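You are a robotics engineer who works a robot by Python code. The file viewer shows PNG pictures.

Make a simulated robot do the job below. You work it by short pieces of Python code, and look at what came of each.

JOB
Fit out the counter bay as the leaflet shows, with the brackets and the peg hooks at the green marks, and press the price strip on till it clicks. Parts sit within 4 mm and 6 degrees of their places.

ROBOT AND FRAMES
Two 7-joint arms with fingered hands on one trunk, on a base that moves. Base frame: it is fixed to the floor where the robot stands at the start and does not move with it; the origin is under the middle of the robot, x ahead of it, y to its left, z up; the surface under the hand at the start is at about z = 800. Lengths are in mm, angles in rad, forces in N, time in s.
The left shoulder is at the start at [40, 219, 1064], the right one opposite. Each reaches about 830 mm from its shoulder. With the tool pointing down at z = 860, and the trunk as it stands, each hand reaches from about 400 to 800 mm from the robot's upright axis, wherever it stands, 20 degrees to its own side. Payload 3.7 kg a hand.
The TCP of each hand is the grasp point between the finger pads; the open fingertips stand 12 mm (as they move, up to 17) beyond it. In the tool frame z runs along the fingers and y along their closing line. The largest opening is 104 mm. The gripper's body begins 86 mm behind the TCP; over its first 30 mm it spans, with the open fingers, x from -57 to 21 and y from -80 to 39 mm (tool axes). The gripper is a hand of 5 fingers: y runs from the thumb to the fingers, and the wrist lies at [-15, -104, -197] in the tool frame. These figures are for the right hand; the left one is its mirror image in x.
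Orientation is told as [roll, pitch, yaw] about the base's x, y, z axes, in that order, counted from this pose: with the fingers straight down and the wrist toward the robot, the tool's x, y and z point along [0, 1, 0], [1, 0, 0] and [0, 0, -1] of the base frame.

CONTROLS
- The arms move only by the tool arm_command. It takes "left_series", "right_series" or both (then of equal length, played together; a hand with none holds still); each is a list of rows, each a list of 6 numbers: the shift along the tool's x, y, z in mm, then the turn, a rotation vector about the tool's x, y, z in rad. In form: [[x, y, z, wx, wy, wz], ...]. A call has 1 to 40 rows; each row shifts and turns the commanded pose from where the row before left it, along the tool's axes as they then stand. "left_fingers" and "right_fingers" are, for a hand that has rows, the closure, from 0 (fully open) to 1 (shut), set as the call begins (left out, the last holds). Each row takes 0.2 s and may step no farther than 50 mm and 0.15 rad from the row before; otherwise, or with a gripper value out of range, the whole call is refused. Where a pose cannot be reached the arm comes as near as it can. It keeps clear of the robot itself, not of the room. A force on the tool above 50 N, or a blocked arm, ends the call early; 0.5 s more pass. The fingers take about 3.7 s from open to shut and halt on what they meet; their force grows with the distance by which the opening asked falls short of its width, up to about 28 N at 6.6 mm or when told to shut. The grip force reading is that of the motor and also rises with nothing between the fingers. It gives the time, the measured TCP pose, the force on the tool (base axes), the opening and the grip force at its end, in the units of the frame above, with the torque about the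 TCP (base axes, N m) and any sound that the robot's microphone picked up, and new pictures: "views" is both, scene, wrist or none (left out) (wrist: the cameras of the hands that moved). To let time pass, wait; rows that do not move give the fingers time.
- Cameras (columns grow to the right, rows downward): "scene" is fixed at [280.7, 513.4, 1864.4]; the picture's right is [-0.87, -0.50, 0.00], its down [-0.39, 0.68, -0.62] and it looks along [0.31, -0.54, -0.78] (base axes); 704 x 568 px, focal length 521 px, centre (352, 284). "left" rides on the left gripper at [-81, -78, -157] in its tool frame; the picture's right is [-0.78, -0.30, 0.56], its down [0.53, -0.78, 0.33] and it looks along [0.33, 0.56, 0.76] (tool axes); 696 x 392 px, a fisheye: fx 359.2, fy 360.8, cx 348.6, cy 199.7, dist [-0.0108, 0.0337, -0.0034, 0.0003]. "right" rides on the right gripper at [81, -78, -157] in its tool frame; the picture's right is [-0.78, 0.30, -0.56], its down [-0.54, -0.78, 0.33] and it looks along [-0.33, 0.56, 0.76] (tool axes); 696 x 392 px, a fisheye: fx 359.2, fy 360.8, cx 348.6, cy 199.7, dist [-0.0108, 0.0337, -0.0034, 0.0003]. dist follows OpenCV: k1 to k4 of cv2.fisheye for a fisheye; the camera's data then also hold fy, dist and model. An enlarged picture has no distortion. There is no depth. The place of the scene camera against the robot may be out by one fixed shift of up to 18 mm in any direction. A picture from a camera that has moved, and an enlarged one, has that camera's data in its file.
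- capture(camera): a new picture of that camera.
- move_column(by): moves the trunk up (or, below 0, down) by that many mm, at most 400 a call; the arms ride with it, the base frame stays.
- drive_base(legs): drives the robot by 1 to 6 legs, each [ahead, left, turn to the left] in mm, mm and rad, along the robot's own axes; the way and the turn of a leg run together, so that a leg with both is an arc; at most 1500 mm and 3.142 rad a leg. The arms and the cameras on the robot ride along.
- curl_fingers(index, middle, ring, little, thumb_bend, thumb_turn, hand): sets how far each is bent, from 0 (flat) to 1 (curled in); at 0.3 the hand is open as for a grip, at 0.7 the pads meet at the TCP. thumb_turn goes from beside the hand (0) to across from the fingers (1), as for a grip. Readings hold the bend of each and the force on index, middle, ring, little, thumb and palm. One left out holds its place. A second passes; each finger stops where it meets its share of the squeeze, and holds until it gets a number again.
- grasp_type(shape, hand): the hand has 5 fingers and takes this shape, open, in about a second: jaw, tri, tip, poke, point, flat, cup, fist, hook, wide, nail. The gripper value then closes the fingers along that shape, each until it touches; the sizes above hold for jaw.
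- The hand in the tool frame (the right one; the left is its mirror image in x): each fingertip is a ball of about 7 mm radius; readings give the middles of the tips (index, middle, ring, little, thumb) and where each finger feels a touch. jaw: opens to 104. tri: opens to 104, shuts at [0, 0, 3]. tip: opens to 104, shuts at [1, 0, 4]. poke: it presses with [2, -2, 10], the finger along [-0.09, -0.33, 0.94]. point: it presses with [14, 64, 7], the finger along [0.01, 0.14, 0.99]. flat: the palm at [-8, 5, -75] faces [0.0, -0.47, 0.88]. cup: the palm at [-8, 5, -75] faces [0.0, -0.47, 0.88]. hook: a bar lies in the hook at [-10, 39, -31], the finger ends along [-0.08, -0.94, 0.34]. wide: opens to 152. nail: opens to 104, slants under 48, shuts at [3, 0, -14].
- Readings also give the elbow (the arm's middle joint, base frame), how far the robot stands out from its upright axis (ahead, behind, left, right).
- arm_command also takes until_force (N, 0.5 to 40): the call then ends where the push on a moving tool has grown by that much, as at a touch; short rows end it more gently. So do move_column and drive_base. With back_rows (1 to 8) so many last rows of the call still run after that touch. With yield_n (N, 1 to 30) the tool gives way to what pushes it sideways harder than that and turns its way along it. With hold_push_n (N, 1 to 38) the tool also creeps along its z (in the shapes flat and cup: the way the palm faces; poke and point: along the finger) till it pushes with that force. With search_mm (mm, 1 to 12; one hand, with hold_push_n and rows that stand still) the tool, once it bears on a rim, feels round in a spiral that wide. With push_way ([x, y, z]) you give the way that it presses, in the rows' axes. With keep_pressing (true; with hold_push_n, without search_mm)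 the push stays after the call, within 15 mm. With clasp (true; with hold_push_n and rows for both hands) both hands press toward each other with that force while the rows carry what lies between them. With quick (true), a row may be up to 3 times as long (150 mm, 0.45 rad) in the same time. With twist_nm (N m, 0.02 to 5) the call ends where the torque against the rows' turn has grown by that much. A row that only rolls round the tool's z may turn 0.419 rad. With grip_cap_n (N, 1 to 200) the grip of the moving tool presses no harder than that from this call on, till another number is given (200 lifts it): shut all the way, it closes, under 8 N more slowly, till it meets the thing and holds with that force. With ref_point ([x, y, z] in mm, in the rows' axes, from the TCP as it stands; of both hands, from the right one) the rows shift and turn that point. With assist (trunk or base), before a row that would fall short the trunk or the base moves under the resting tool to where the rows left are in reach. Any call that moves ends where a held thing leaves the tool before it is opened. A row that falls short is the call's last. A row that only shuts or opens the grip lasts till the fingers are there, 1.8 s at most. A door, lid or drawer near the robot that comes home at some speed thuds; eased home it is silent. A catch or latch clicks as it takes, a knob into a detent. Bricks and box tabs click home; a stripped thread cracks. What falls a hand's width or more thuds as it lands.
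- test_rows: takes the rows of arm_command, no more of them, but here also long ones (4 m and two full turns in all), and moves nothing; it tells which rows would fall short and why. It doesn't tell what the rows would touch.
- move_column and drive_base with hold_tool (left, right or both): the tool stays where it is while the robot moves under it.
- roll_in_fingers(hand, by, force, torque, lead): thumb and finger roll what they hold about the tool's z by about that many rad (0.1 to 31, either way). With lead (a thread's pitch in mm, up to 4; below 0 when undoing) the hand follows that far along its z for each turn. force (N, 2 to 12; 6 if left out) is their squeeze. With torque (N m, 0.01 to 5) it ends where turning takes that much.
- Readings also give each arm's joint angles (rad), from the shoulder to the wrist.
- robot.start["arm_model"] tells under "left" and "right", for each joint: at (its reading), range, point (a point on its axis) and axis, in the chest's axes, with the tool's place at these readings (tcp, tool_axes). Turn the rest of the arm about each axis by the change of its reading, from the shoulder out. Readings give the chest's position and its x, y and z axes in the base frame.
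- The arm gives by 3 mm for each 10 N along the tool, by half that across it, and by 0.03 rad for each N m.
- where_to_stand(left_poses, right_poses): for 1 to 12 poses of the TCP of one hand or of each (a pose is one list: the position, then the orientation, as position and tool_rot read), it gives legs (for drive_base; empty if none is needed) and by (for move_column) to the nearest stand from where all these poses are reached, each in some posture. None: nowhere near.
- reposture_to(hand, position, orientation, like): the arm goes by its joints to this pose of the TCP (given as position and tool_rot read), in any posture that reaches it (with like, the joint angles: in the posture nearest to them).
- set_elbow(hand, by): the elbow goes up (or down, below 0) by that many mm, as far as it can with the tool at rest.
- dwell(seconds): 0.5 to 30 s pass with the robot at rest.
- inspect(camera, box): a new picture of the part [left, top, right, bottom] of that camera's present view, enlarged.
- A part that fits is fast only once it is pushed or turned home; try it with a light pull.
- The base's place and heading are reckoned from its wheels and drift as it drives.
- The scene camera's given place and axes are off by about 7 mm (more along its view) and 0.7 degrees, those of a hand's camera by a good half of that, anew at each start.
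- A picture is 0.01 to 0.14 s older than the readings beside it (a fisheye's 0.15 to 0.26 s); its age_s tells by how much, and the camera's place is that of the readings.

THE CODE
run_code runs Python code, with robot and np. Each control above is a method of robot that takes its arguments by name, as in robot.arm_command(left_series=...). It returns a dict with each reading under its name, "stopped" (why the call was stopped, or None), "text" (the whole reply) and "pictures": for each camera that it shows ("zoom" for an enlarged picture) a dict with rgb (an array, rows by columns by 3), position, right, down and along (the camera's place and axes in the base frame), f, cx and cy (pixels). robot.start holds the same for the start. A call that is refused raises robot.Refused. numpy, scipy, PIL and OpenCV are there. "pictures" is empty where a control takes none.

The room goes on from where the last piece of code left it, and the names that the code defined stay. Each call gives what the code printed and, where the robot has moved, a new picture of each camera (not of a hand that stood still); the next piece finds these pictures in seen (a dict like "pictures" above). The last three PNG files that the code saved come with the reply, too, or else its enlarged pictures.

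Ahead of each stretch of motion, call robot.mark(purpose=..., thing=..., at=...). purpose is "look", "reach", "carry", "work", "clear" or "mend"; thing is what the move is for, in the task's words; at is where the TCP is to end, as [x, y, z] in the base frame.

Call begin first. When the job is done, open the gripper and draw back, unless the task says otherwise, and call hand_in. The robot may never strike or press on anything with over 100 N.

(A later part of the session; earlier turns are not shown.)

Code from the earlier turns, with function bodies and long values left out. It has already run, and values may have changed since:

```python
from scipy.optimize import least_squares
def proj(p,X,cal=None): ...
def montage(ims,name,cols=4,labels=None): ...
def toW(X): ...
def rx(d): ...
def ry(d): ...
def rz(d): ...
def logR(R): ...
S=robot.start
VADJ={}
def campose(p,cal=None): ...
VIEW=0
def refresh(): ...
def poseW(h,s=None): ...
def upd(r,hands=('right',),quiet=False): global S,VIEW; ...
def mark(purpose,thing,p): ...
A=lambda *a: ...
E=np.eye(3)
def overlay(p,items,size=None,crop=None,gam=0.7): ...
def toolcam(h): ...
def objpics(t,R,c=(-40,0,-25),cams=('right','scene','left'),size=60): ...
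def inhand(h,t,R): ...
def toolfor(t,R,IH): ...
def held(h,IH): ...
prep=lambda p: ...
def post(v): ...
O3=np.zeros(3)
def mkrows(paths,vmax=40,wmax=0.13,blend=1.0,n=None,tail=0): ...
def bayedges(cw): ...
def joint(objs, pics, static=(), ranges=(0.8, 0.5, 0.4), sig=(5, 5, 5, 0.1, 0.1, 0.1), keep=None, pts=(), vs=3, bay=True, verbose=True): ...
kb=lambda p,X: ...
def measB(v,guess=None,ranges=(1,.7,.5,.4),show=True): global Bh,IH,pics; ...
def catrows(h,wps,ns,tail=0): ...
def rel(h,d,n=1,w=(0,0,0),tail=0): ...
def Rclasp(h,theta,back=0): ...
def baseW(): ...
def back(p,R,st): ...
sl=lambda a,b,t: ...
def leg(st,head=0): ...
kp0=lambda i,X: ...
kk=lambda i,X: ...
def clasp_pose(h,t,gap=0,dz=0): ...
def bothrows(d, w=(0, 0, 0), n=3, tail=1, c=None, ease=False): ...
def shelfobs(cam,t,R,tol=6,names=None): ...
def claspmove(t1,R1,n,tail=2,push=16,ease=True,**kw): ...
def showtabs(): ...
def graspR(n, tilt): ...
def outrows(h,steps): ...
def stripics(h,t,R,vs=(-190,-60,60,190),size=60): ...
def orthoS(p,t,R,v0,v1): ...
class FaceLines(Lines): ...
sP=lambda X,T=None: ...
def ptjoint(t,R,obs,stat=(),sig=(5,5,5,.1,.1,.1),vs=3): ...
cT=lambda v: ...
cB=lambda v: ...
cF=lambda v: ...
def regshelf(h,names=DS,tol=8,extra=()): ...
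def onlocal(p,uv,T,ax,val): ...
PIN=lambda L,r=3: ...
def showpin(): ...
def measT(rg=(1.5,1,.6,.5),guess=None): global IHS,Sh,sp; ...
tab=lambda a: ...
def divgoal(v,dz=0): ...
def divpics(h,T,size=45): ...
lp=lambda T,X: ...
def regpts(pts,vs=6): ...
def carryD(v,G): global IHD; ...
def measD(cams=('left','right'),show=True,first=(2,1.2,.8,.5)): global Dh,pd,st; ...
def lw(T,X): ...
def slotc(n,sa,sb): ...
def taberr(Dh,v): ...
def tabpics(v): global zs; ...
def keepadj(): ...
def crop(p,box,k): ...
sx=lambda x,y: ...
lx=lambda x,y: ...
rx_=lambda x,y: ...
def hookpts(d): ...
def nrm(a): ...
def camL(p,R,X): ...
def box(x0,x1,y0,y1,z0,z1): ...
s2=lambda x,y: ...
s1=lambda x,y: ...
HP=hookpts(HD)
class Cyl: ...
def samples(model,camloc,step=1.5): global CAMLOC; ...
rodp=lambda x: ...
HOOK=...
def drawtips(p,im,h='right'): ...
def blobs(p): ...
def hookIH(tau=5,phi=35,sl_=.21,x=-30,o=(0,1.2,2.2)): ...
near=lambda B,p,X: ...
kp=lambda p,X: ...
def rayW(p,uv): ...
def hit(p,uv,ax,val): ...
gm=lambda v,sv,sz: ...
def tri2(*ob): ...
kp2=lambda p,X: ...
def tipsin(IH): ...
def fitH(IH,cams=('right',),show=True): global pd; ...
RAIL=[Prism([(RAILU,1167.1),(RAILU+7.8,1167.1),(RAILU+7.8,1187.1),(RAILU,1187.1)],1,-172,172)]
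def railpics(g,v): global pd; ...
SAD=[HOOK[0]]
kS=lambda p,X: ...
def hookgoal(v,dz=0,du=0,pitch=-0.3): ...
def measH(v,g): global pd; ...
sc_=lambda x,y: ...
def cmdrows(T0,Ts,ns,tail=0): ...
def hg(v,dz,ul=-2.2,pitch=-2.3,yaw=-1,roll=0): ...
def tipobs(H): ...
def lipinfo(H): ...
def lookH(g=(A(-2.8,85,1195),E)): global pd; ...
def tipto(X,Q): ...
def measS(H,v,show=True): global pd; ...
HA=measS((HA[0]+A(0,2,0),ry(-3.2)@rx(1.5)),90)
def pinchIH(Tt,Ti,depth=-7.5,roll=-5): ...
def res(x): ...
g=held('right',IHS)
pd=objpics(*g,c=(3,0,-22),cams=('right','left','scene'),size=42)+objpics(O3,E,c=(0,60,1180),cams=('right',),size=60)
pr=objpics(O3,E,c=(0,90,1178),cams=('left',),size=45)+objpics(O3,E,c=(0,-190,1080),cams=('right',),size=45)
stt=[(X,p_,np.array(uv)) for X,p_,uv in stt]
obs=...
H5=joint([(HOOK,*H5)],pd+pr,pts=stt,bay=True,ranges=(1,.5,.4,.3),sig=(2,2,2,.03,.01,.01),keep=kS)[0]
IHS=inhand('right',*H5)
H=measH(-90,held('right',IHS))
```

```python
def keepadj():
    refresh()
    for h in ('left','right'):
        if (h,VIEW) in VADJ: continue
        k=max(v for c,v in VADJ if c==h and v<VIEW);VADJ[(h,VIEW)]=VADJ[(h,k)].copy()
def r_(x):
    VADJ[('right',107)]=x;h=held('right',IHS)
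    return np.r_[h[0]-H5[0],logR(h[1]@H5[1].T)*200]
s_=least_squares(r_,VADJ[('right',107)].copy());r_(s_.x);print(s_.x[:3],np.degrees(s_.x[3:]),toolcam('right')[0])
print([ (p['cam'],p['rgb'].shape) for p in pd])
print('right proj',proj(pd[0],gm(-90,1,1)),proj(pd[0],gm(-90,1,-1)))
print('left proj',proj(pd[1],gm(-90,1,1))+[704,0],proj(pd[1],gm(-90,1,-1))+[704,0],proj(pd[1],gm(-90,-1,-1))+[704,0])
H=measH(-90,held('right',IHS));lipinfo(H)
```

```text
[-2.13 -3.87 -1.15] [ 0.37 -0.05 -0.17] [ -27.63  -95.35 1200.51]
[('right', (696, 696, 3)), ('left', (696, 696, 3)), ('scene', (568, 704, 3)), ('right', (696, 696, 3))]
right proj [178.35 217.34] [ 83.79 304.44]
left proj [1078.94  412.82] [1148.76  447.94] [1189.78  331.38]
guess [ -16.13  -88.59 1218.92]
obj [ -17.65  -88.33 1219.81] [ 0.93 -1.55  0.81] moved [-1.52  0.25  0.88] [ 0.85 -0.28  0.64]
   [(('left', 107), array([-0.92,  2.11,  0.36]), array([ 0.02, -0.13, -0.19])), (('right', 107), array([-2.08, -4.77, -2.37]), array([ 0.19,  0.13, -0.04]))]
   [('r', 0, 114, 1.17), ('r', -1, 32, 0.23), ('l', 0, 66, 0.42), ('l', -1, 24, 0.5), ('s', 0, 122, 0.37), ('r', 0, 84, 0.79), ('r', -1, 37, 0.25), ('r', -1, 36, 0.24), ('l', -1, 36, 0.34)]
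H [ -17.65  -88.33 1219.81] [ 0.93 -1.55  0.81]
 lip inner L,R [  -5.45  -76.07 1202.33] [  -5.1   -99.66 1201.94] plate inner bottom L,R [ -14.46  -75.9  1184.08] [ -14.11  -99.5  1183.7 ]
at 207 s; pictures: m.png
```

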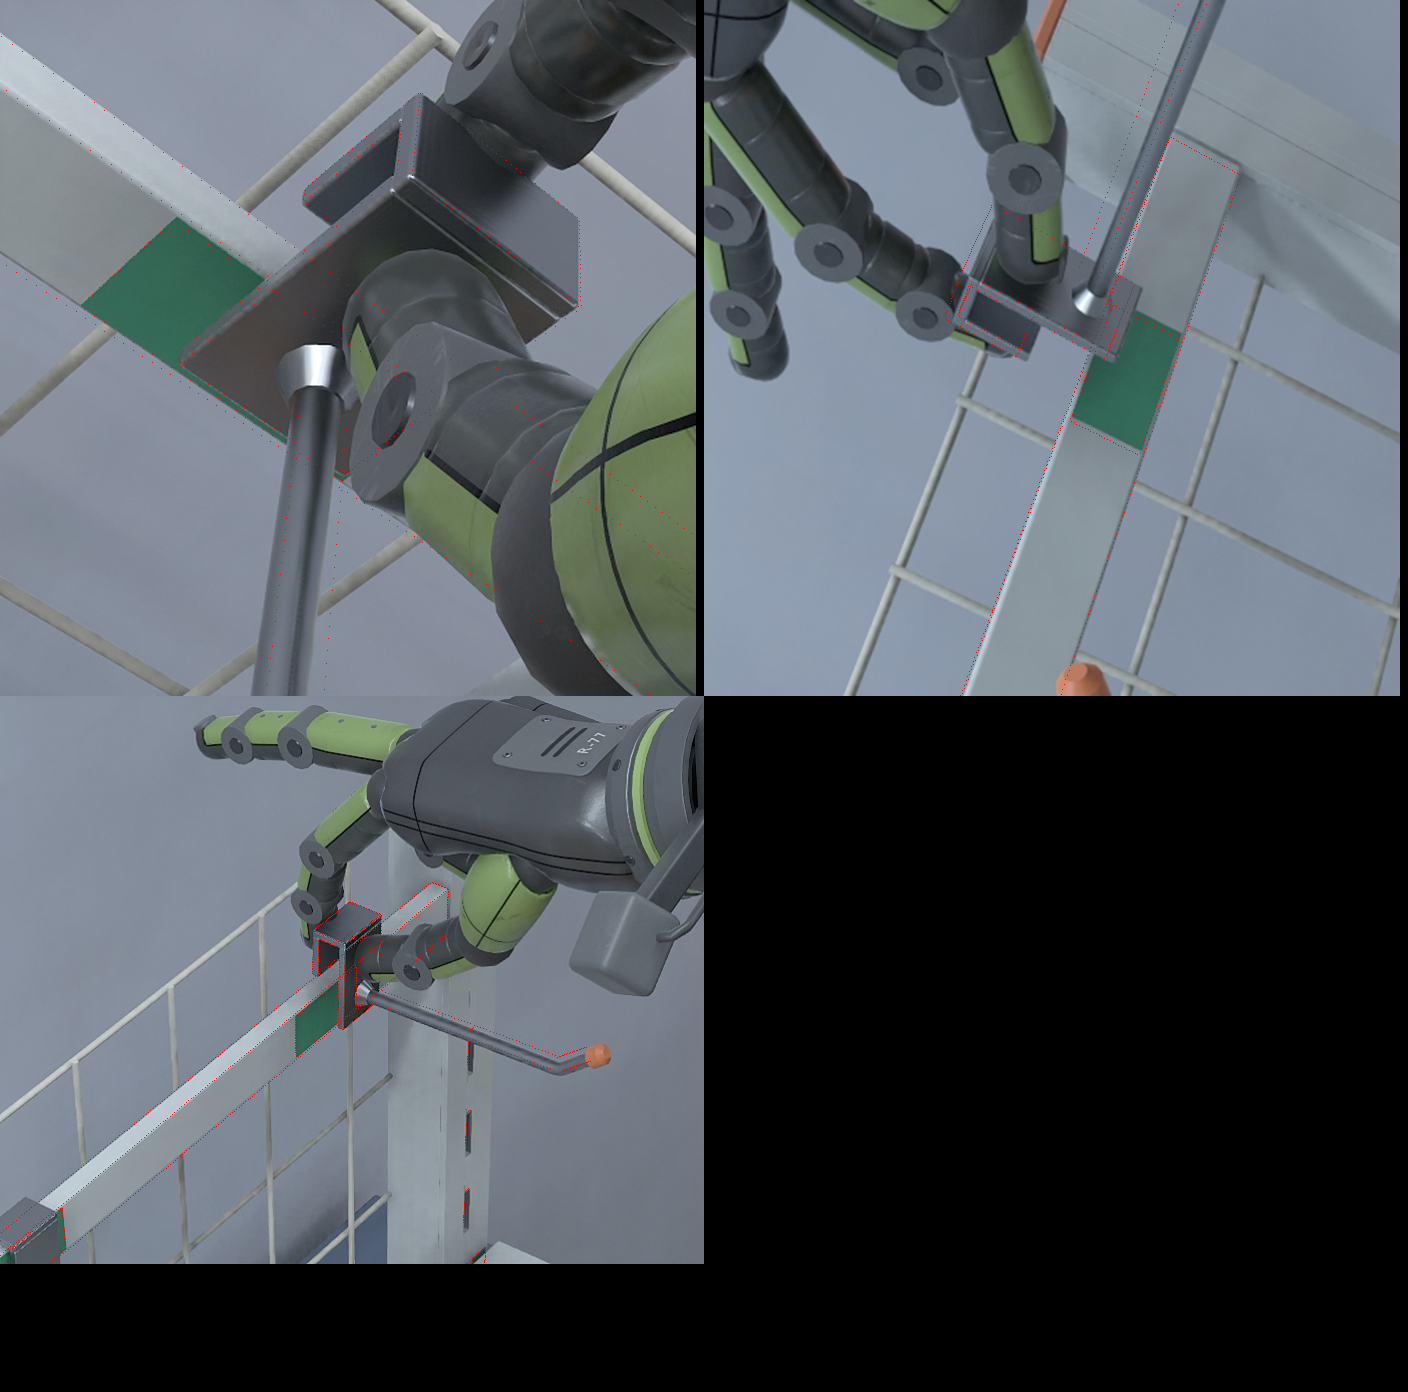

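```python
r_(s_.x.copy())
def meas2(g,v=-90,rng=(.8,.5,.4,.3)):
    global pd
    pd=objpics(*g,c=(3,0,-22),cams=('right','left','scene'),size=36)+objpics(O3,E,c=(0,v+55,1180),cams=('right',),size=60)
    pr=objpics(O3,E,c=(0,-v,1178),cams=('right','left'),size=45)
    H=joint([(SAD,*g)],pd+pr,bay=True,ranges=rng,sig=(2,2,2,.01,.01,.01),keep=kS)[0]
    montage([overlay(p,[(HOOK,*H),(RAIL,O3,E),(bayedges(toW(campose(p)[0])),O3,E)]) for p in pd[:3]],'m.png',2)
    lipinfo(H);print('held',held('right',IHS)[0])
    return H
H=meas2(H5);print(HP)
```

```text
obj [ -15.22  -89.07 1218.36] [ 0.31 -0.92  0.25] moved [ 0.55 -0.41  0.35] [ 0.13  0.42 -0.06]
   [(('left', 107), array([-1.17,  1.88,  1.04]), array([ 0.01, -0.1 , -0.27])), (('right', 107), array([-1.15, -4.23, -1.23]), array([ 0.34, -0.19, -0.17]))]
   [('r', 0, 115, 0.91), ('r', -1, 31, 0.28), ('l', 0, 96, 0.74), ('l', -1, 27, 0.47), ('s', 0, 104, 1.56), ('r', 0, 84, 0.63), ('r', -1, 36, 0.08), ('r', -1, 41, 0.9), ('l', -1, 36, 0.55)]
H [ -15.22  -89.07 1218.36] [ 0.31 -0.92  0.25]
 lip inner L,R [  -3.09  -77.12 1200.62] [  -2.98 -100.72 1200.49] plate inner bottom L,R [ -12.3   -77.06 1182.47] [ -12.19 -100.66 1182.34]
held [ -15.67  -88.89 1218.55]
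{'FL': (0, np.float64(11.791714465762276), 0), 'FR': (0, np.float64(-11.791714465762276), 0), 'BL': (np.float64(14.314652485503784), np.float64(11.791714465762276), 0), 'BR': (np.float64(14.314652485503784), np.float64(-11.791714465762276), 0), 'fL': (0, np.float64(11.791714465762276), np.float64(-36.070186469367144)), 'fR': (0, np.float64(-11.791714465762276), np.float64(-36.070186469367144)), 'bL': (np.float64(14.314652485503784), np.float64(11.791714465762276), np.float64(-18.00203718620039)), 'bR': (np.float64(14.314652485503784), np.float64(-11.791714465762276), np.float64(-18.00203718620039)), 'rod': (0, 0, np.float64(-25.816138701368658)), 'bend': (np.float64(-86.84265288795154), 0, np.float64(-22.080165302932286)), 'tip': (np.float64(-102.6782345940162), 0, np.float64(-9.843759555086445))}
at 207 s; pictures: m.png
```

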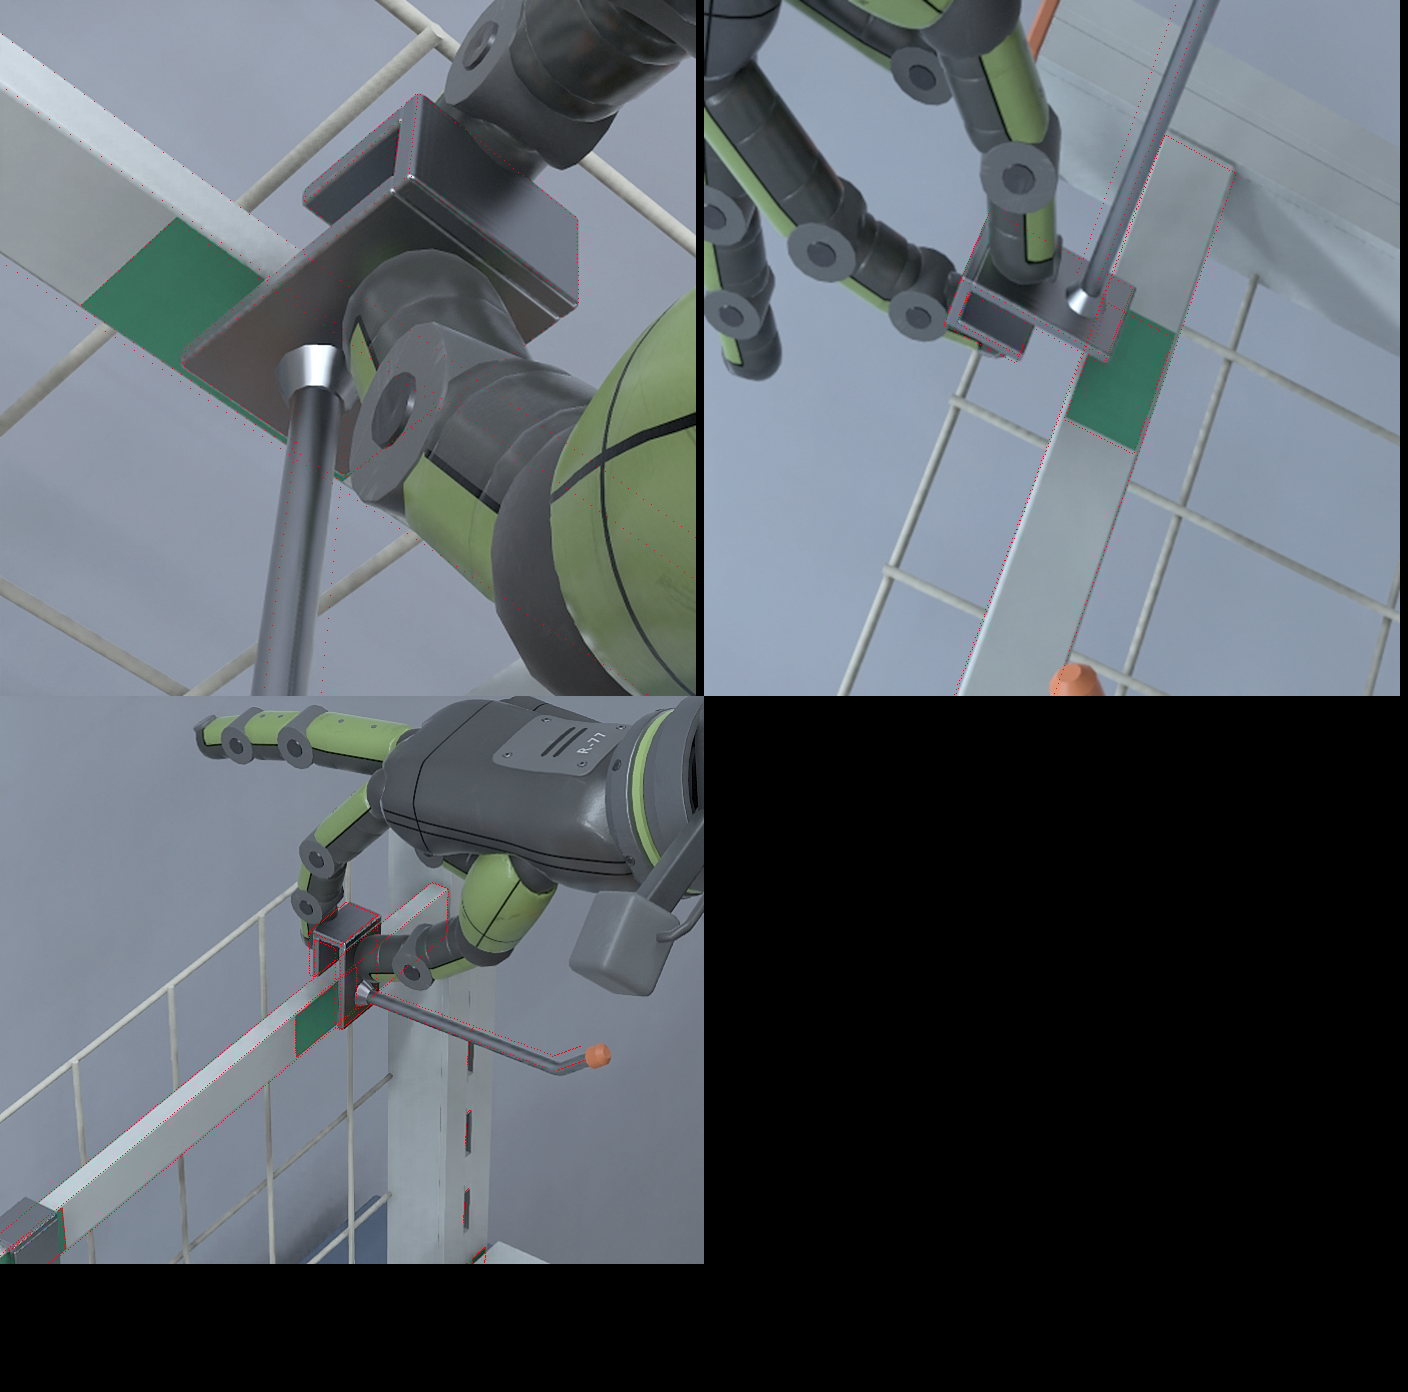

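```python
H5b=(A(-15.6,-88.9,1218.2),rz(0.25)@ry(-1.6)@rx(0.25));IHS=inhand('right',*H5b)
g1=toolfor(*hg(-91.5,24,ul=-3.5,pitch=-1.3,yaw=0),IHS);g2=toolfor(*hg(-91.5,18.5,ul=-2.1,pitch=-1.3,yaw=0),IHS)
mark('carry','peg hook',toolfor(*hg(-91.5,0,ul=-2.1,pitch=-1.3,yaw=0),IHS)[0])
r=robot.arm_command(right_series=catrows('right',[g1,g2],[3,2],tail=2),until_force=4);upd(r,['right'])
keepadj();H=measH(-90,held('right',IHS));lipinfo(H);tipsin(IHS)
```

```text
t 208.2 stopped: None ["right joints allow a turn about the tool's z of: [1.571, -1.745]"]
  right W [ -17.6  -101.71 1188.02] rpy [ -4.63 -23.54   0.81] F [ 0.07  0.31 -0.8 ] T [-0.    0.01  0.03] w 9.4 grip 10.1 [10.4, 0.0, 0.0, 0.1, 10.4, 0.0] q [ 1.68  0.45 -1.4   1.44  0.72 -1.26  1.02]
guess [  -2.72  -92.12 1207.59]
obj [  -3.29  -92.   1207.8 ] [ 0.17 -1.17 -0.02] moved [-0.57  0.12  0.21] [ 0.53 -0.06  0.1 ]
   [(('left', 108), array([-1.03,  0.55,  2.93]), array([-0.07, -0.16, -0.27])), (('right', 108), array([-0.12, -2.83, -1.72]), array([ 0.34, -0.04, -0.32]))]
   [('r', 0, 114, 0.72), ('r', -1, 34, 0.44), ('l', 0, 100, 0.56), ('l', -1, 43, 0.4), ('s', 0, 123, 0.41), ('r', 0, 94, 0.88), ('r', -1, 40, 0.33), ('r', -1, 40, 0.77), ('l', -1, 36, 0.23)]
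H [  -3.29  -92.   1207.8 ] [ 0.17 -1.17 -0.02]
 lip inner L,R [   8.98  -80.16 1190.09] [   8.97 -103.76 1190.02] plate inner bottom L,R [  -0.15  -80.1  1171.9 ] [  -0.16 -103.7  1171.83]
tips [[20.1, -0.1, -8.1], [77.5, -14.1, 41.7], [-4.5, 0.0, -9.0]] touch [[14.7, -0.7, -5.1], None, None, None, [-0.2, -0.7, -8.2]] [0.5, 0.0, 1.0, 1.0, 0.83, 1.0]
at 208 s; pictures: scene, right, m.png
```

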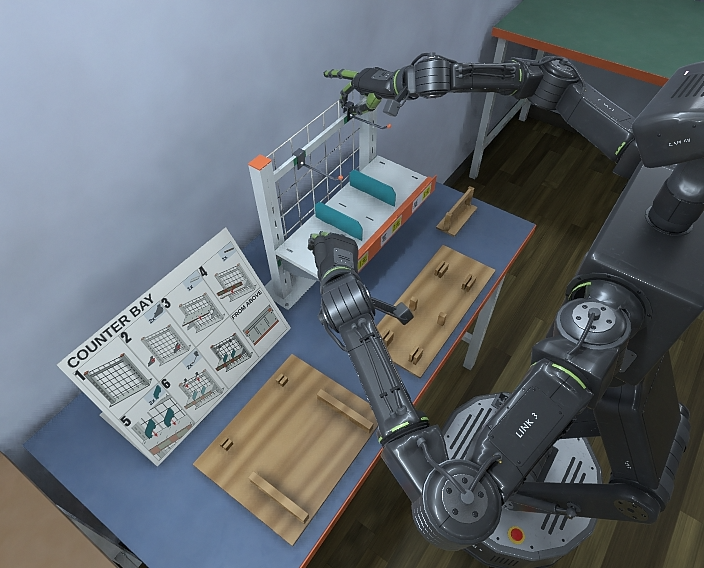

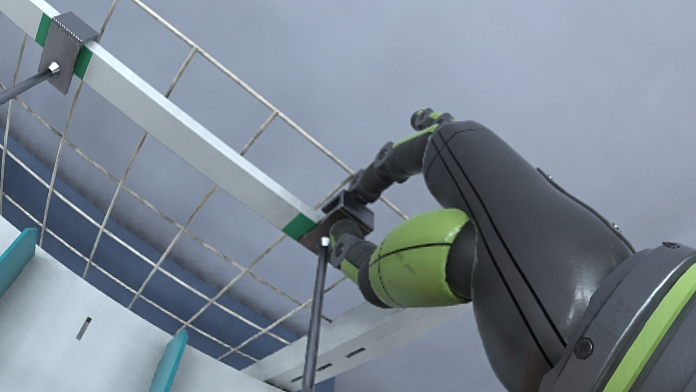

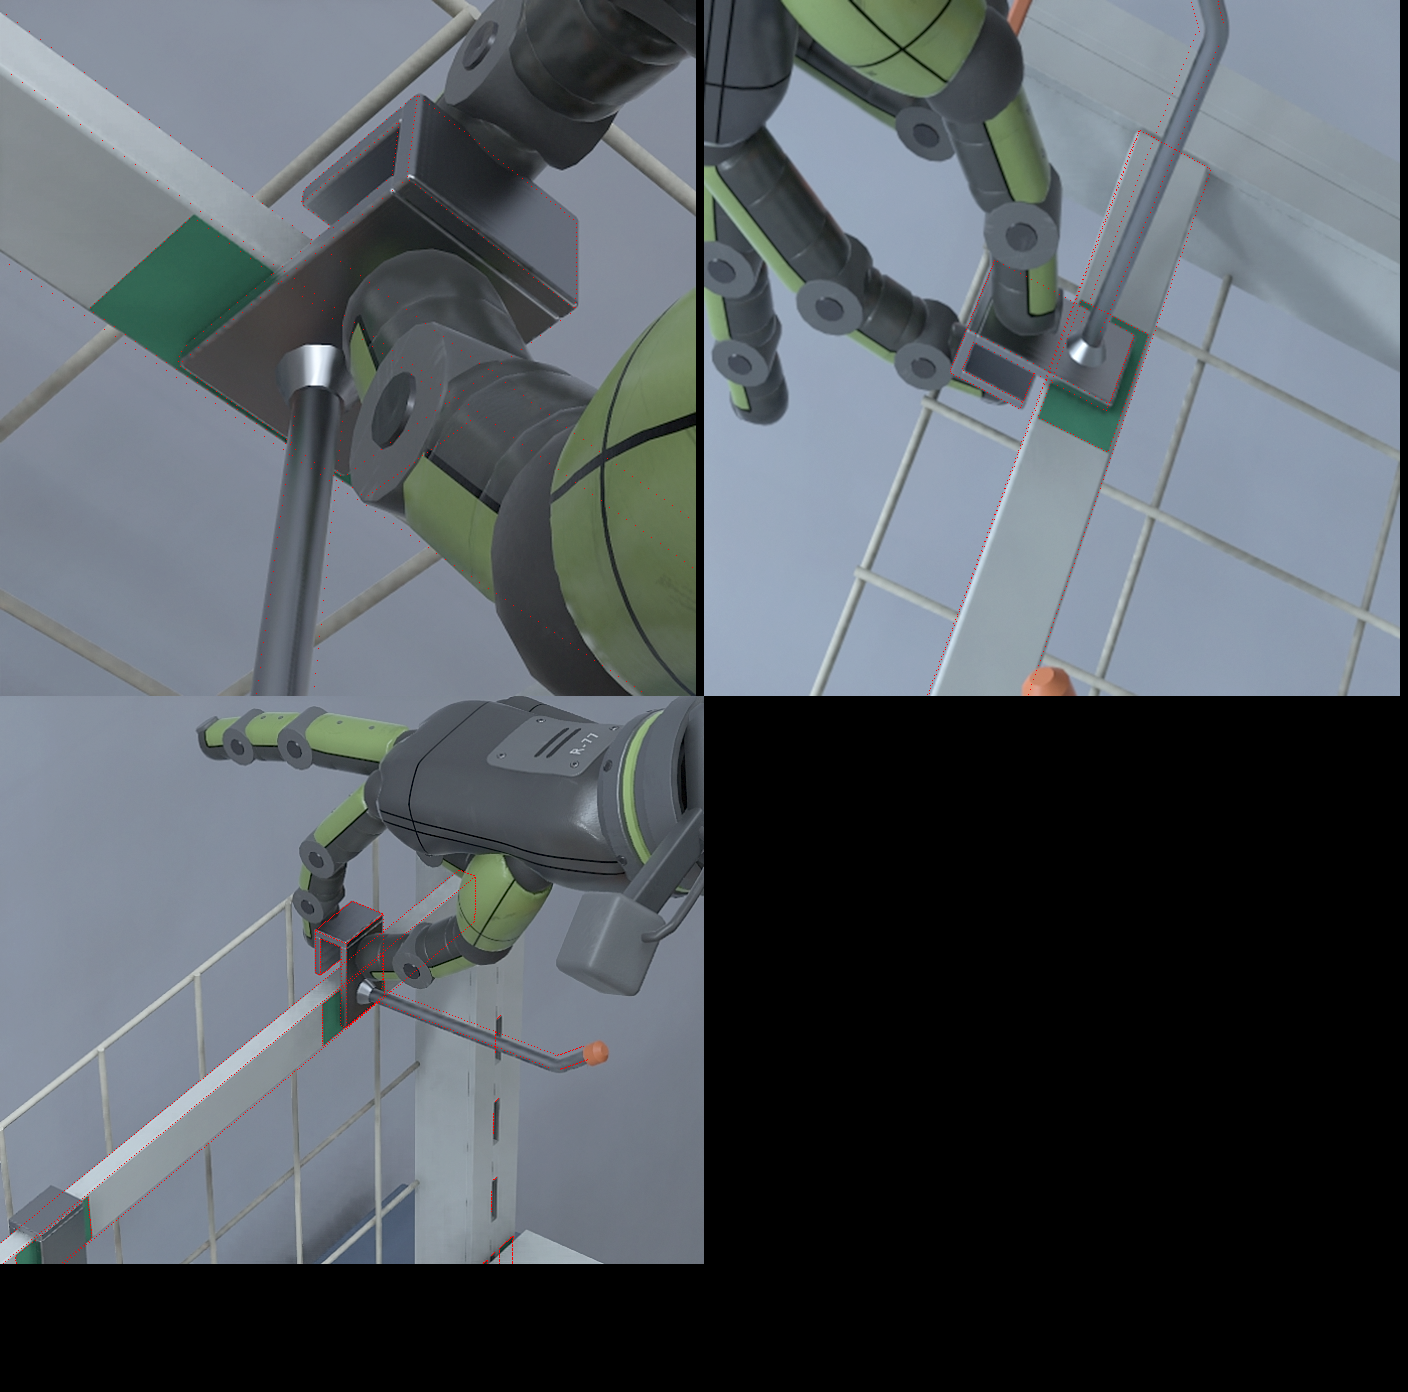

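```python
p,R=toolcam('right')
r=robot.arm_command(right_series=catrows('right',[(p+A(0.8,0.4,-1.5),R),(p+A(0.8,0.4,-19.2),R)],[2,8],tail=2),until_force=4);upd(r,['right'])
keepadj();H=measH(-90,held('right',IHS));lipinfo(H);tipsin(IHS)
```

```text
t 210.8 stopped: None ["right joints allow a turn about the tool's z of: [1.571, -1.745]"]
  right W [ -17.12 -101.48 1171.32] rpy [ -4.63 -23.6    0.75] F [-2.52 -1.03 -0.1 ] T [0.01 0.   0.01] w 9.3 grip 11.8 [10.5, 0.0, 0.0, 0.0, 12.1, 0.1] q [ 1.66  0.45 -1.44  1.45  0.69 -1.24  1.06]
guess [  -1.64  -91.03 1189.55]
obj [  -2.45  -90.69 1190.1 ] [-0.54 -1.09 -0.22] moved [-0.81  0.34  0.55] [-0.28  0.04 -0.11]
   [(('left', 109), array([-1.94,  0.35,  2.27]), array([-0.13, -0.2 ,  0.03])), (('right', 109), array([ 0.21, -3.18, -0.13]), array([ 0.33, -0.19, -0.33]))]
   [('r', 0, 99, 0.46), ('r', -1, 34, 0.48), ('l', 0, 108, 0.58), ('l', -1, 43, 0.77), ('s', 0, 118, 0.53), ('r', 0, 106, 0.63), ('r', -1, 37, 0.3), ('r', -1, 39, 0.47), ('l', -1, 41, 0.17)]
H [  -2.45  -90.69 1190.1 ] [-0.54 -1.09 -0.22]
 lip inner L,R [   9.84  -79.11 1172.22] [   9.75 -102.71 1172.44] plate inner bottom L,R [   0.69  -79.24 1154.04] [   0.59 -102.84 1154.26]
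tips [[20.1, -0.1, -8.1], [77.5, -14.1, 41.7], [-4.5, 0.0, -9.0]] touch [[15.5, 0.4, -3.9], None, None, None, [1.5, -0.6, -9.5]] [0.5, 0.0, 1.0, 1.0, 0.83, 1.0]
at 211 s; pictures: scene, right, m.png
```

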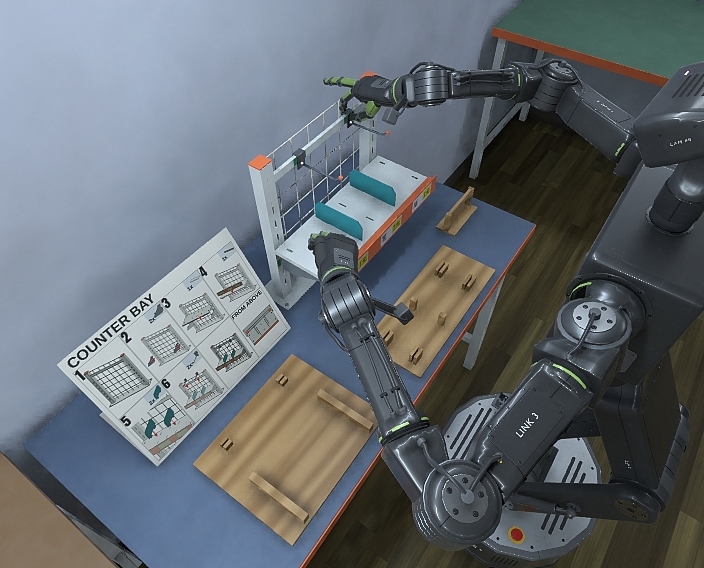

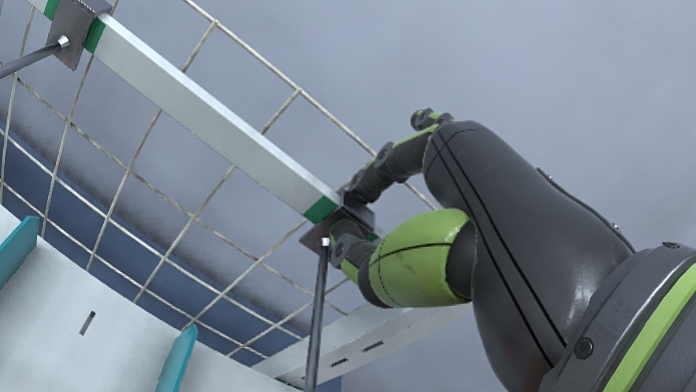

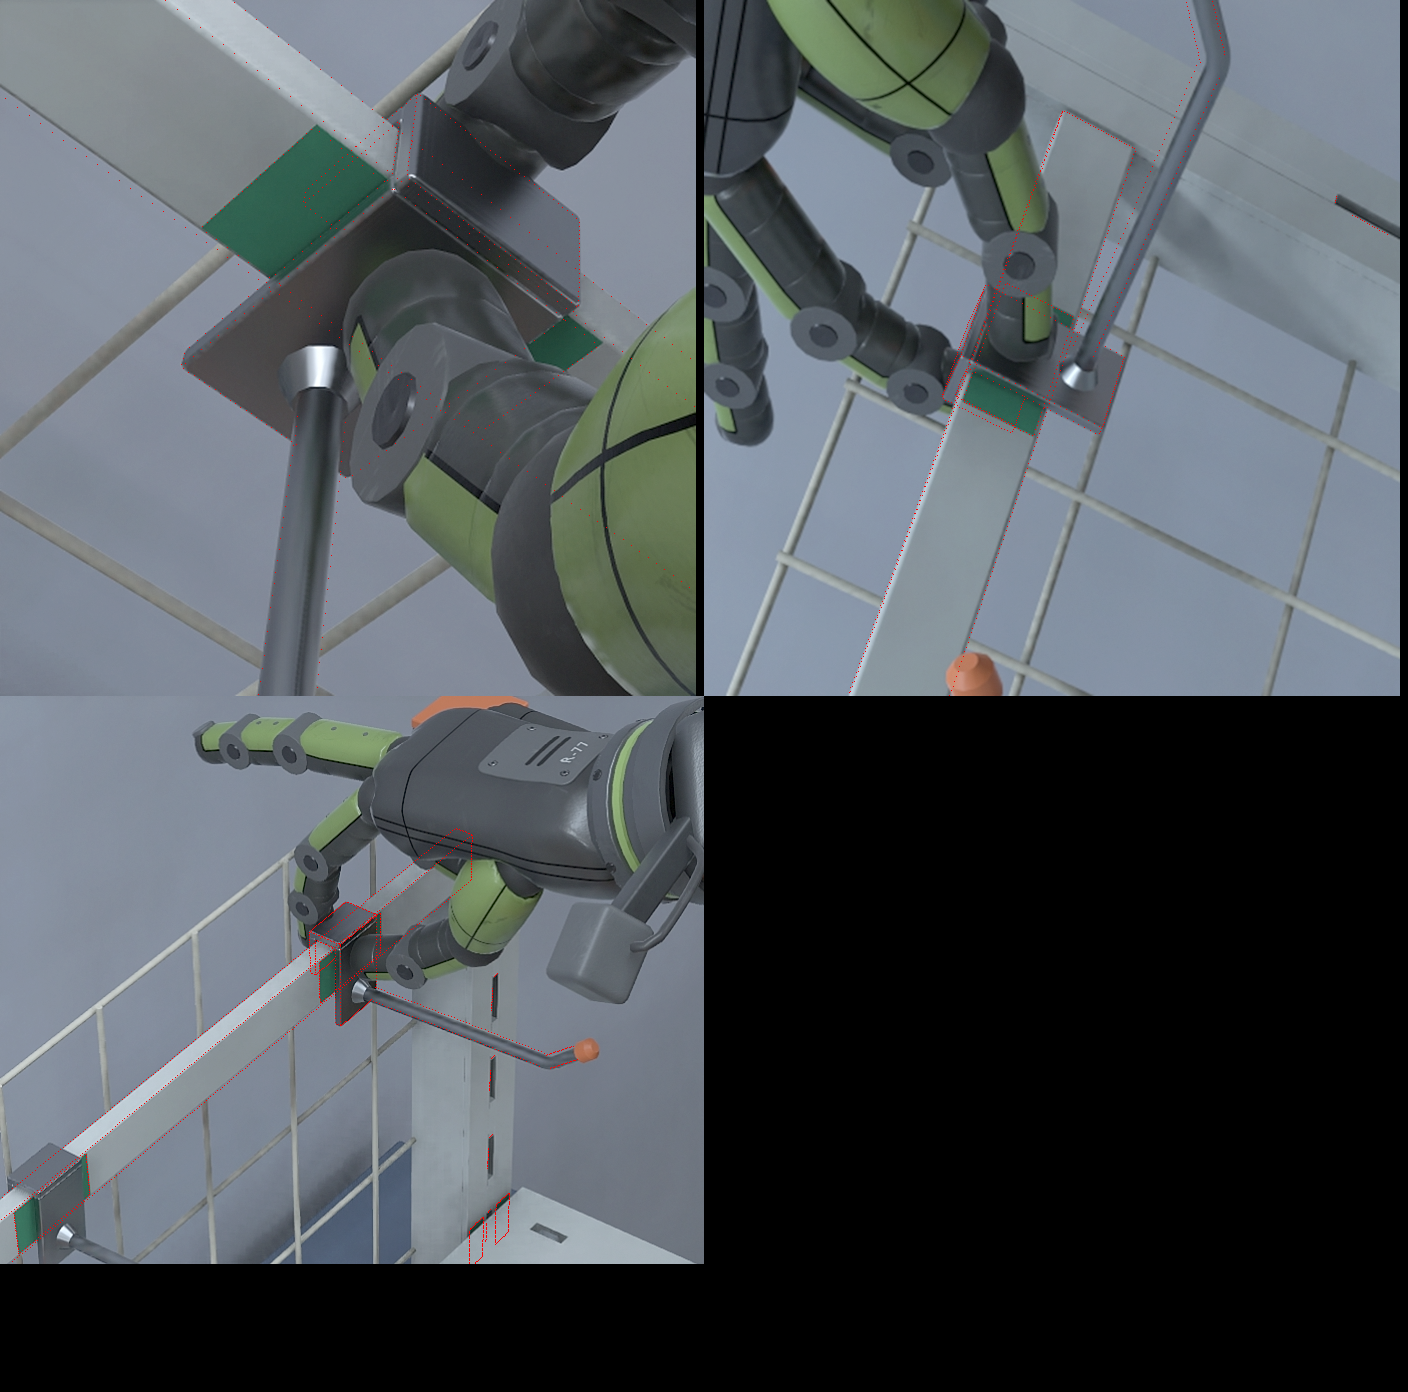

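```python
print(S['right_bend'])
mark('clear','peg hook',A(-200,-200,1240))
r=robot.curl_fingers(thumb_bend=0.765,index=0.485,hand='right');upd(r,['right'])
HB=measS(H,-90);tipsin(IHS)
```

```text
[0.5, 0.0, 1.0, 1.0, 0.83, 1.0]
t 212.1 stopped: None []
  right W [ -18.08 -100.75 1175.02] rpy [ -4.23 -23.94   0.53] F [-1.84 -1.87  1.  ] T [ 0.07 -0.13 -0.03] w 26.6 grip 1.8 [4.7, 0.0, 0.1, 0.1, 0.0, 0.1] q [ 1.67  0.45 -1.43  1.45  0.69 -1.24  1.06]
obj [  -2.85  -90.45 1189.78] [-0.83 -1.72 -2.1 ] moved [-0.4   0.24 -0.32] [-0.31 -0.62 -1.89]
   [(('left', 110), array([-1.91, -0.31,  1.78]), array([-0.17, -0.12, -0.  ])), (('right', 110), array([ 0.61, -4.36, -1.78]), array([ 0.31, -0.07, -0.03]))]
   [('r', 0, 127, 0.89), ('r', -1, 32, 0.45), ('l', 0, 151, 0.75), ('l', -1, 41, 0.52), ('s', 0, 190, 0.73), ('r', 0, 128, 0.59), ('r', -1, 38, 0.63), ('r', -1, 36, 0.38), ('l', -1, 41, 0.26)]
H [  -2.85  -90.45 1189.78] [-0.83 -1.72 -2.1 ]
 lip inner L,R [  10.01  -79.38 1171.98] [   9.13 -102.96 1172.32] plate inner bottom L,R [   1.05  -79.31 1153.7 ] [   0.17 -102.89 1154.05]
tips [array([  18.4,  -89.5, 1188.8]), array([  73.7, -105. , 1239.8]), array([ -50. , -117.6, 1234. ]), array([ -50.1, -128.2, 1240. ]), array([ -20. ,  -97. , 1175.3])]
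tips [[20.6, 0.8, -7.7], [77.5, -14.1, 41.7], [-18.1, -7.1, -20.1]] touch [[28.2, 6.4, 7.7], None, None, None, None] [0.48, 0.0, 1.0, 1.0, 0.69, 1.0]
at 212 s; pictures: scene, right, m.png
```

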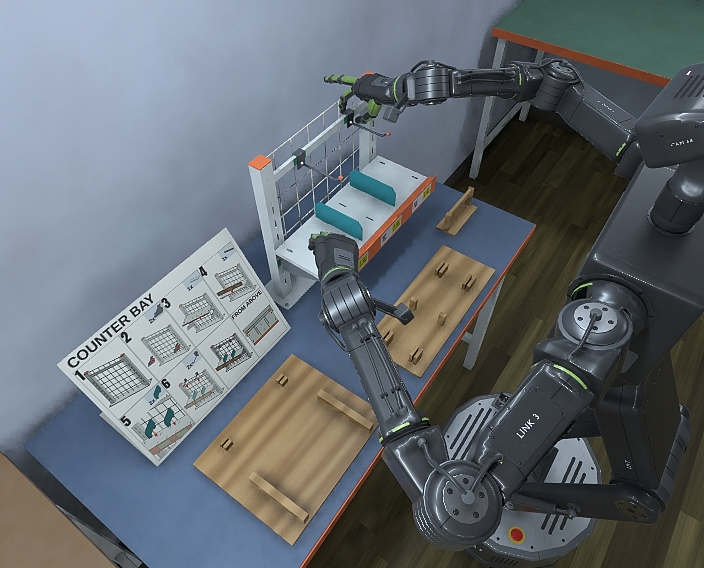

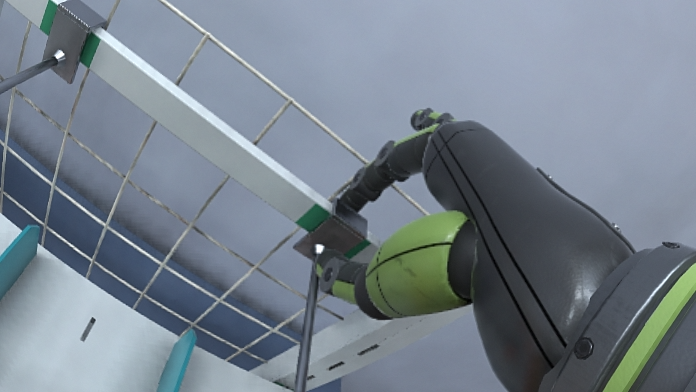

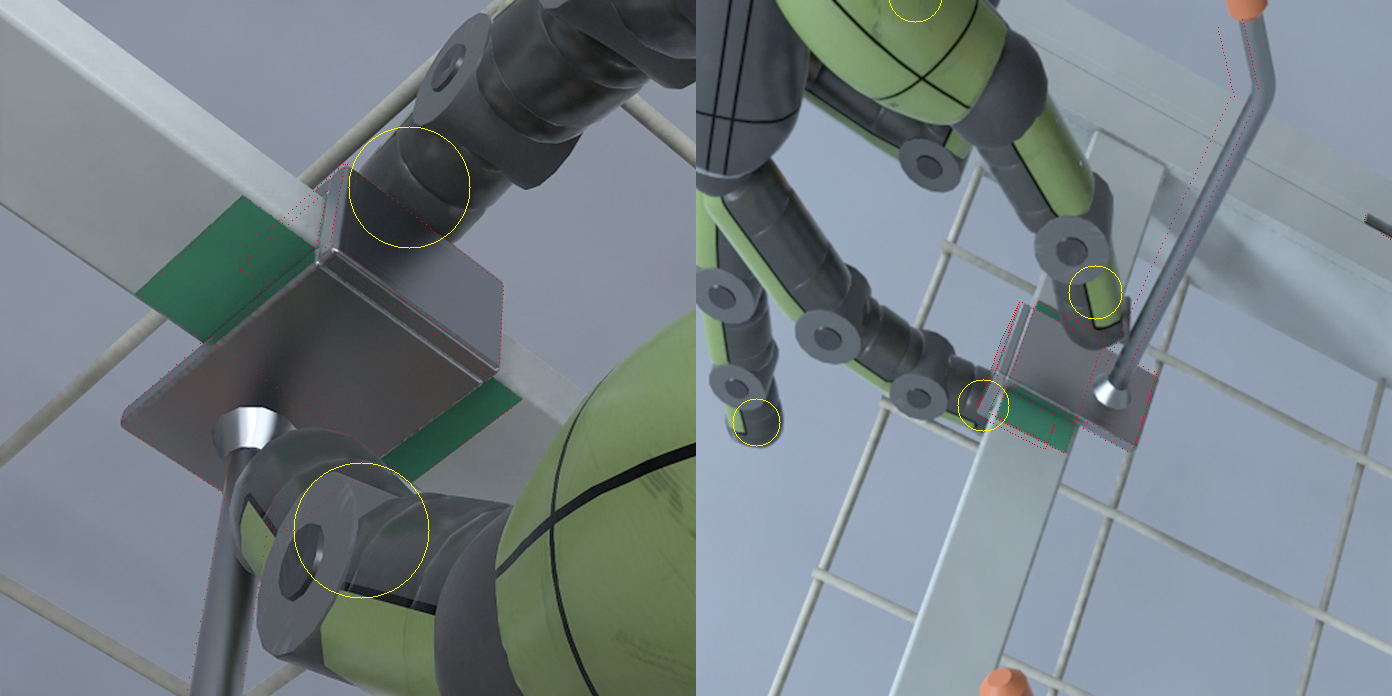

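```python
p,R=toolcam('right')
r=robot.arm_command(right_series=catrows('right',[(p+A(0.3,-3,0.5),R),(p+A(0,-4,10),R),(p+A(-6,-5,32),R)],[2,3,3],tail=2),until_force=6);upd(r,['right'])
HB=measS(HB,-90)
```

```text
t 214.6 stopped: None ["right joints allow a turn about the tool's z of: [1.571, -1.745]"]
  right W [ -23.57 -106.17 1201.32] rpy [ -4.63 -23.48   0.81] F [-0.16 -0.52  0.5 ] T [-0.01  0.01  0.02] w 18.0 grip 0.1 [0.0, 0.1, 0.0, 0.0, 0.0, 0.0] q [ 1.71  0.46 -1.4   1.46  0.74 -1.28  1.01]
obj [  -2.51  -90.1  1190.28] [-1.87 -2.34 -1.72] moved [0.34 0.35 0.5 ] [-1.06 -0.58  0.34]
   [(('left', 111), array([-1.14, -0.89,  2.17]), array([-0.2 , -0.07, -0.05])), (('right', 111), array([-1.64, -4.24,  0.2 ]), array([-0.06, -0.01,  0.24]))]
   [('r', 0, 46, 1.27), ('r', -1, 28, 0.24), ('l', 0, 163, 0.74), ('l', -1, 24, 1.13), ('s', 0, 146, 0.94), ('r', 0, 53, 0.99), ('r', -1, 31, 0.21), ('r', -1, 18, 0.51), ('l', -1, 29, 1.41)]
H [  -2.51  -90.1  1190.28] [-1.87 -2.34 -1.72]
 lip inner L,R [  10.46  -79.28 1172.41] [   9.72 -102.86 1173.18] plate inner bottom L,R [   1.69  -79.61 1154.05] [   0.95 -103.18 1154.82]
tips [array([  15.5,  -96.2, 1212.4]), array([  69.5, -111. , 1263. ]), array([ -54.3, -123.1, 1258.5]), array([ -54.4, -133.8, 1264.5]), array([ -16.7,  -96.1, 1204.9])]
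at 215 s; pictures: scene, right, m.png
```

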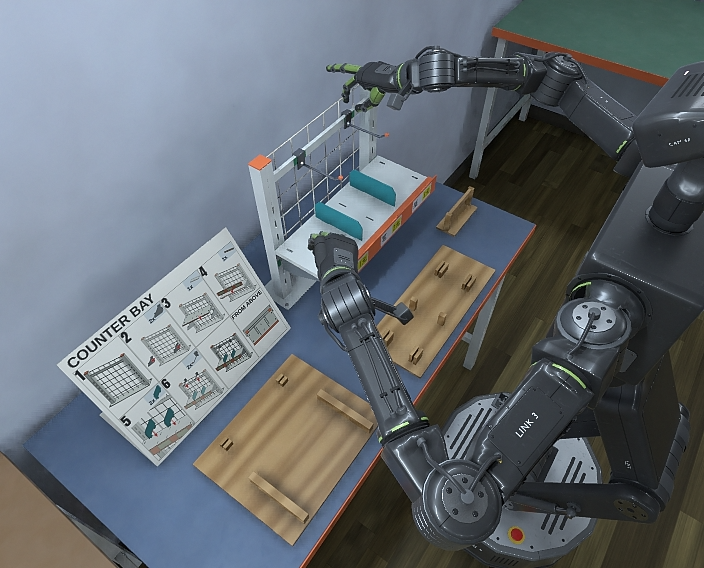

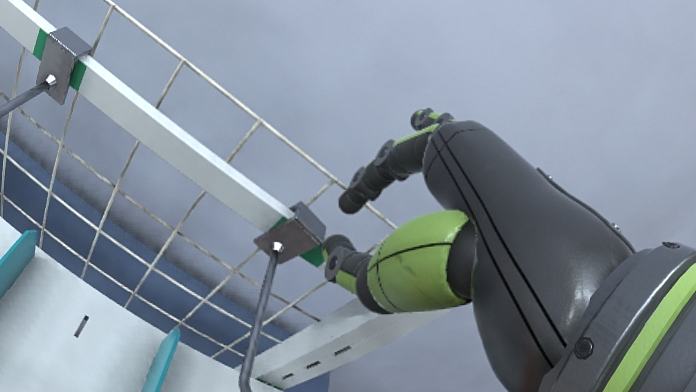

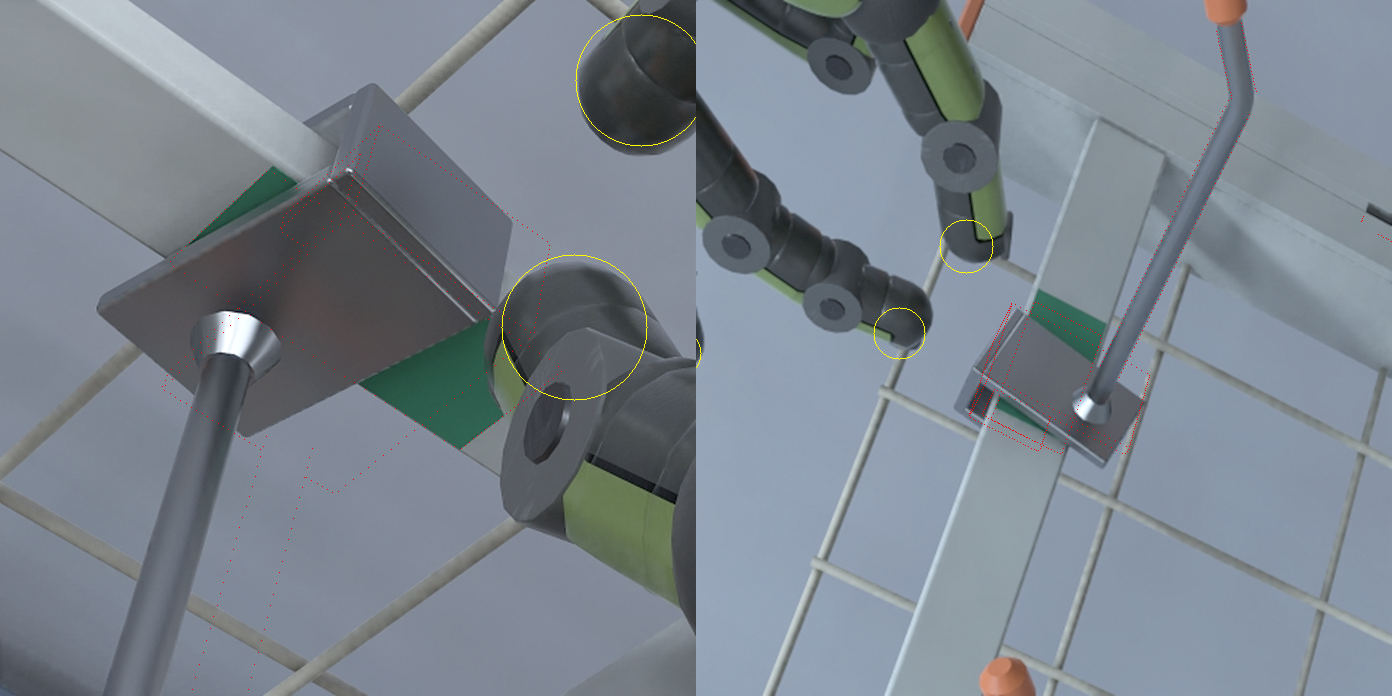

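```python
obs=[(pd[0],HP['FL'],(343,171)),(pd[0],HP['BL'],(374,83)),(pd[0],HP['fL'],(96,309)),(pd[0],HP['fR'],(247,438)),(pd[0],HP['BR'],(514,224)),
     (pd[1],HP['FL'],(975-696,368)),(pd[1],HP['FR'],(1018-696,309)),(pd[1],HP['fL'],(1106-696,462)),(pd[1],HP['fR'],(1143-696,403)),(pd[1],HP['BL'],(954-696,408))]
st=[(gm(-90,1,1),pd[0],np.array((274,166.))),(gm(-90,1,-1),pd[0],np.array((183,250.))),(gm(-90,-1,-1),pd[0],np.array((461,448.))),(gm(-90,-1,1),pd[1],np.array((1038-696,290.))),(gm(-90,-1,-1),pd[1],np.array((1105-696,325.))),(gm(-90,1,1),pd[1],np.array((995-696,411.)))]
Hc=ptjoint(*HB,obs,st,sig=(5,5,5,.3,.1,.1));lipinfo(Hc)
Hc=measS(Hc,-90)
print('top corners',[lw(Hc,HP[k]).round(1) for k in('FL','FR','BL','BR')])
```

```text
pt res 18.4
H [  -3.16  -85.55 1191.43] [10.19 -3.22 -0.59]
 lip inner L,R [   9.75  -70.88 1176.49] [   9.75  -94.11 1172.33] plate inner bottom L,R [   1.29  -67.61 1158.27] [   1.29  -90.84 1154.1 ]
obj [  -3.16  -85.46 1192.08] [10.12 -3.25 -0.64] moved [-0.    0.08  0.65] [-0.07 -0.03 -0.06]
   [(('left', 111), array([-2.04,  1.8 ,  3.73]), array([-0.1 , -0.14, -0.17])), (('right', 111), array([-1.41, -2.9 , -1.09]), array([ 0.38, -0.12, -0.29]))]
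   [('r', 0, 137, 0.68), ('r', -1, 29, 0.26), ('l', 0, 189, 0.51), ('l', -1, 34, 0.67), ('s', 0, 203, 0.67), ('r', 0, 149, 0.47), ('r', -1, 35, 0.26), ('r', -1, 40, 0.64), ('l', -1, 42, 0.23)]
H [  -3.16  -85.46 1192.08] [10.12 -3.25 -0.64]
 lip inner L,R [   9.77  -70.83 1177.13] [   9.75  -94.06 1172.99] plate inner bottom L,R [   1.33  -67.57 1158.9 ] [   1.3   -90.81 1154.76]
tips [array([  14.6,  -95.5, 1213. ]), array([  68.7, -109.4, 1263.8]), array([ -54.9, -122.8, 1259.2]), array([ -55. , -133.4, 1265.3]), array([ -17.5,  -95.7, 1205.5])]
top corners [array([  -3.2,  -73.9, 1194.1]), array([  -3.2,  -97.1, 1190. ]), array([  11.1,  -74. , 1195. ]), array([  11.1,  -97.2, 1190.8])]
at 215 s; pictures: m.png
```

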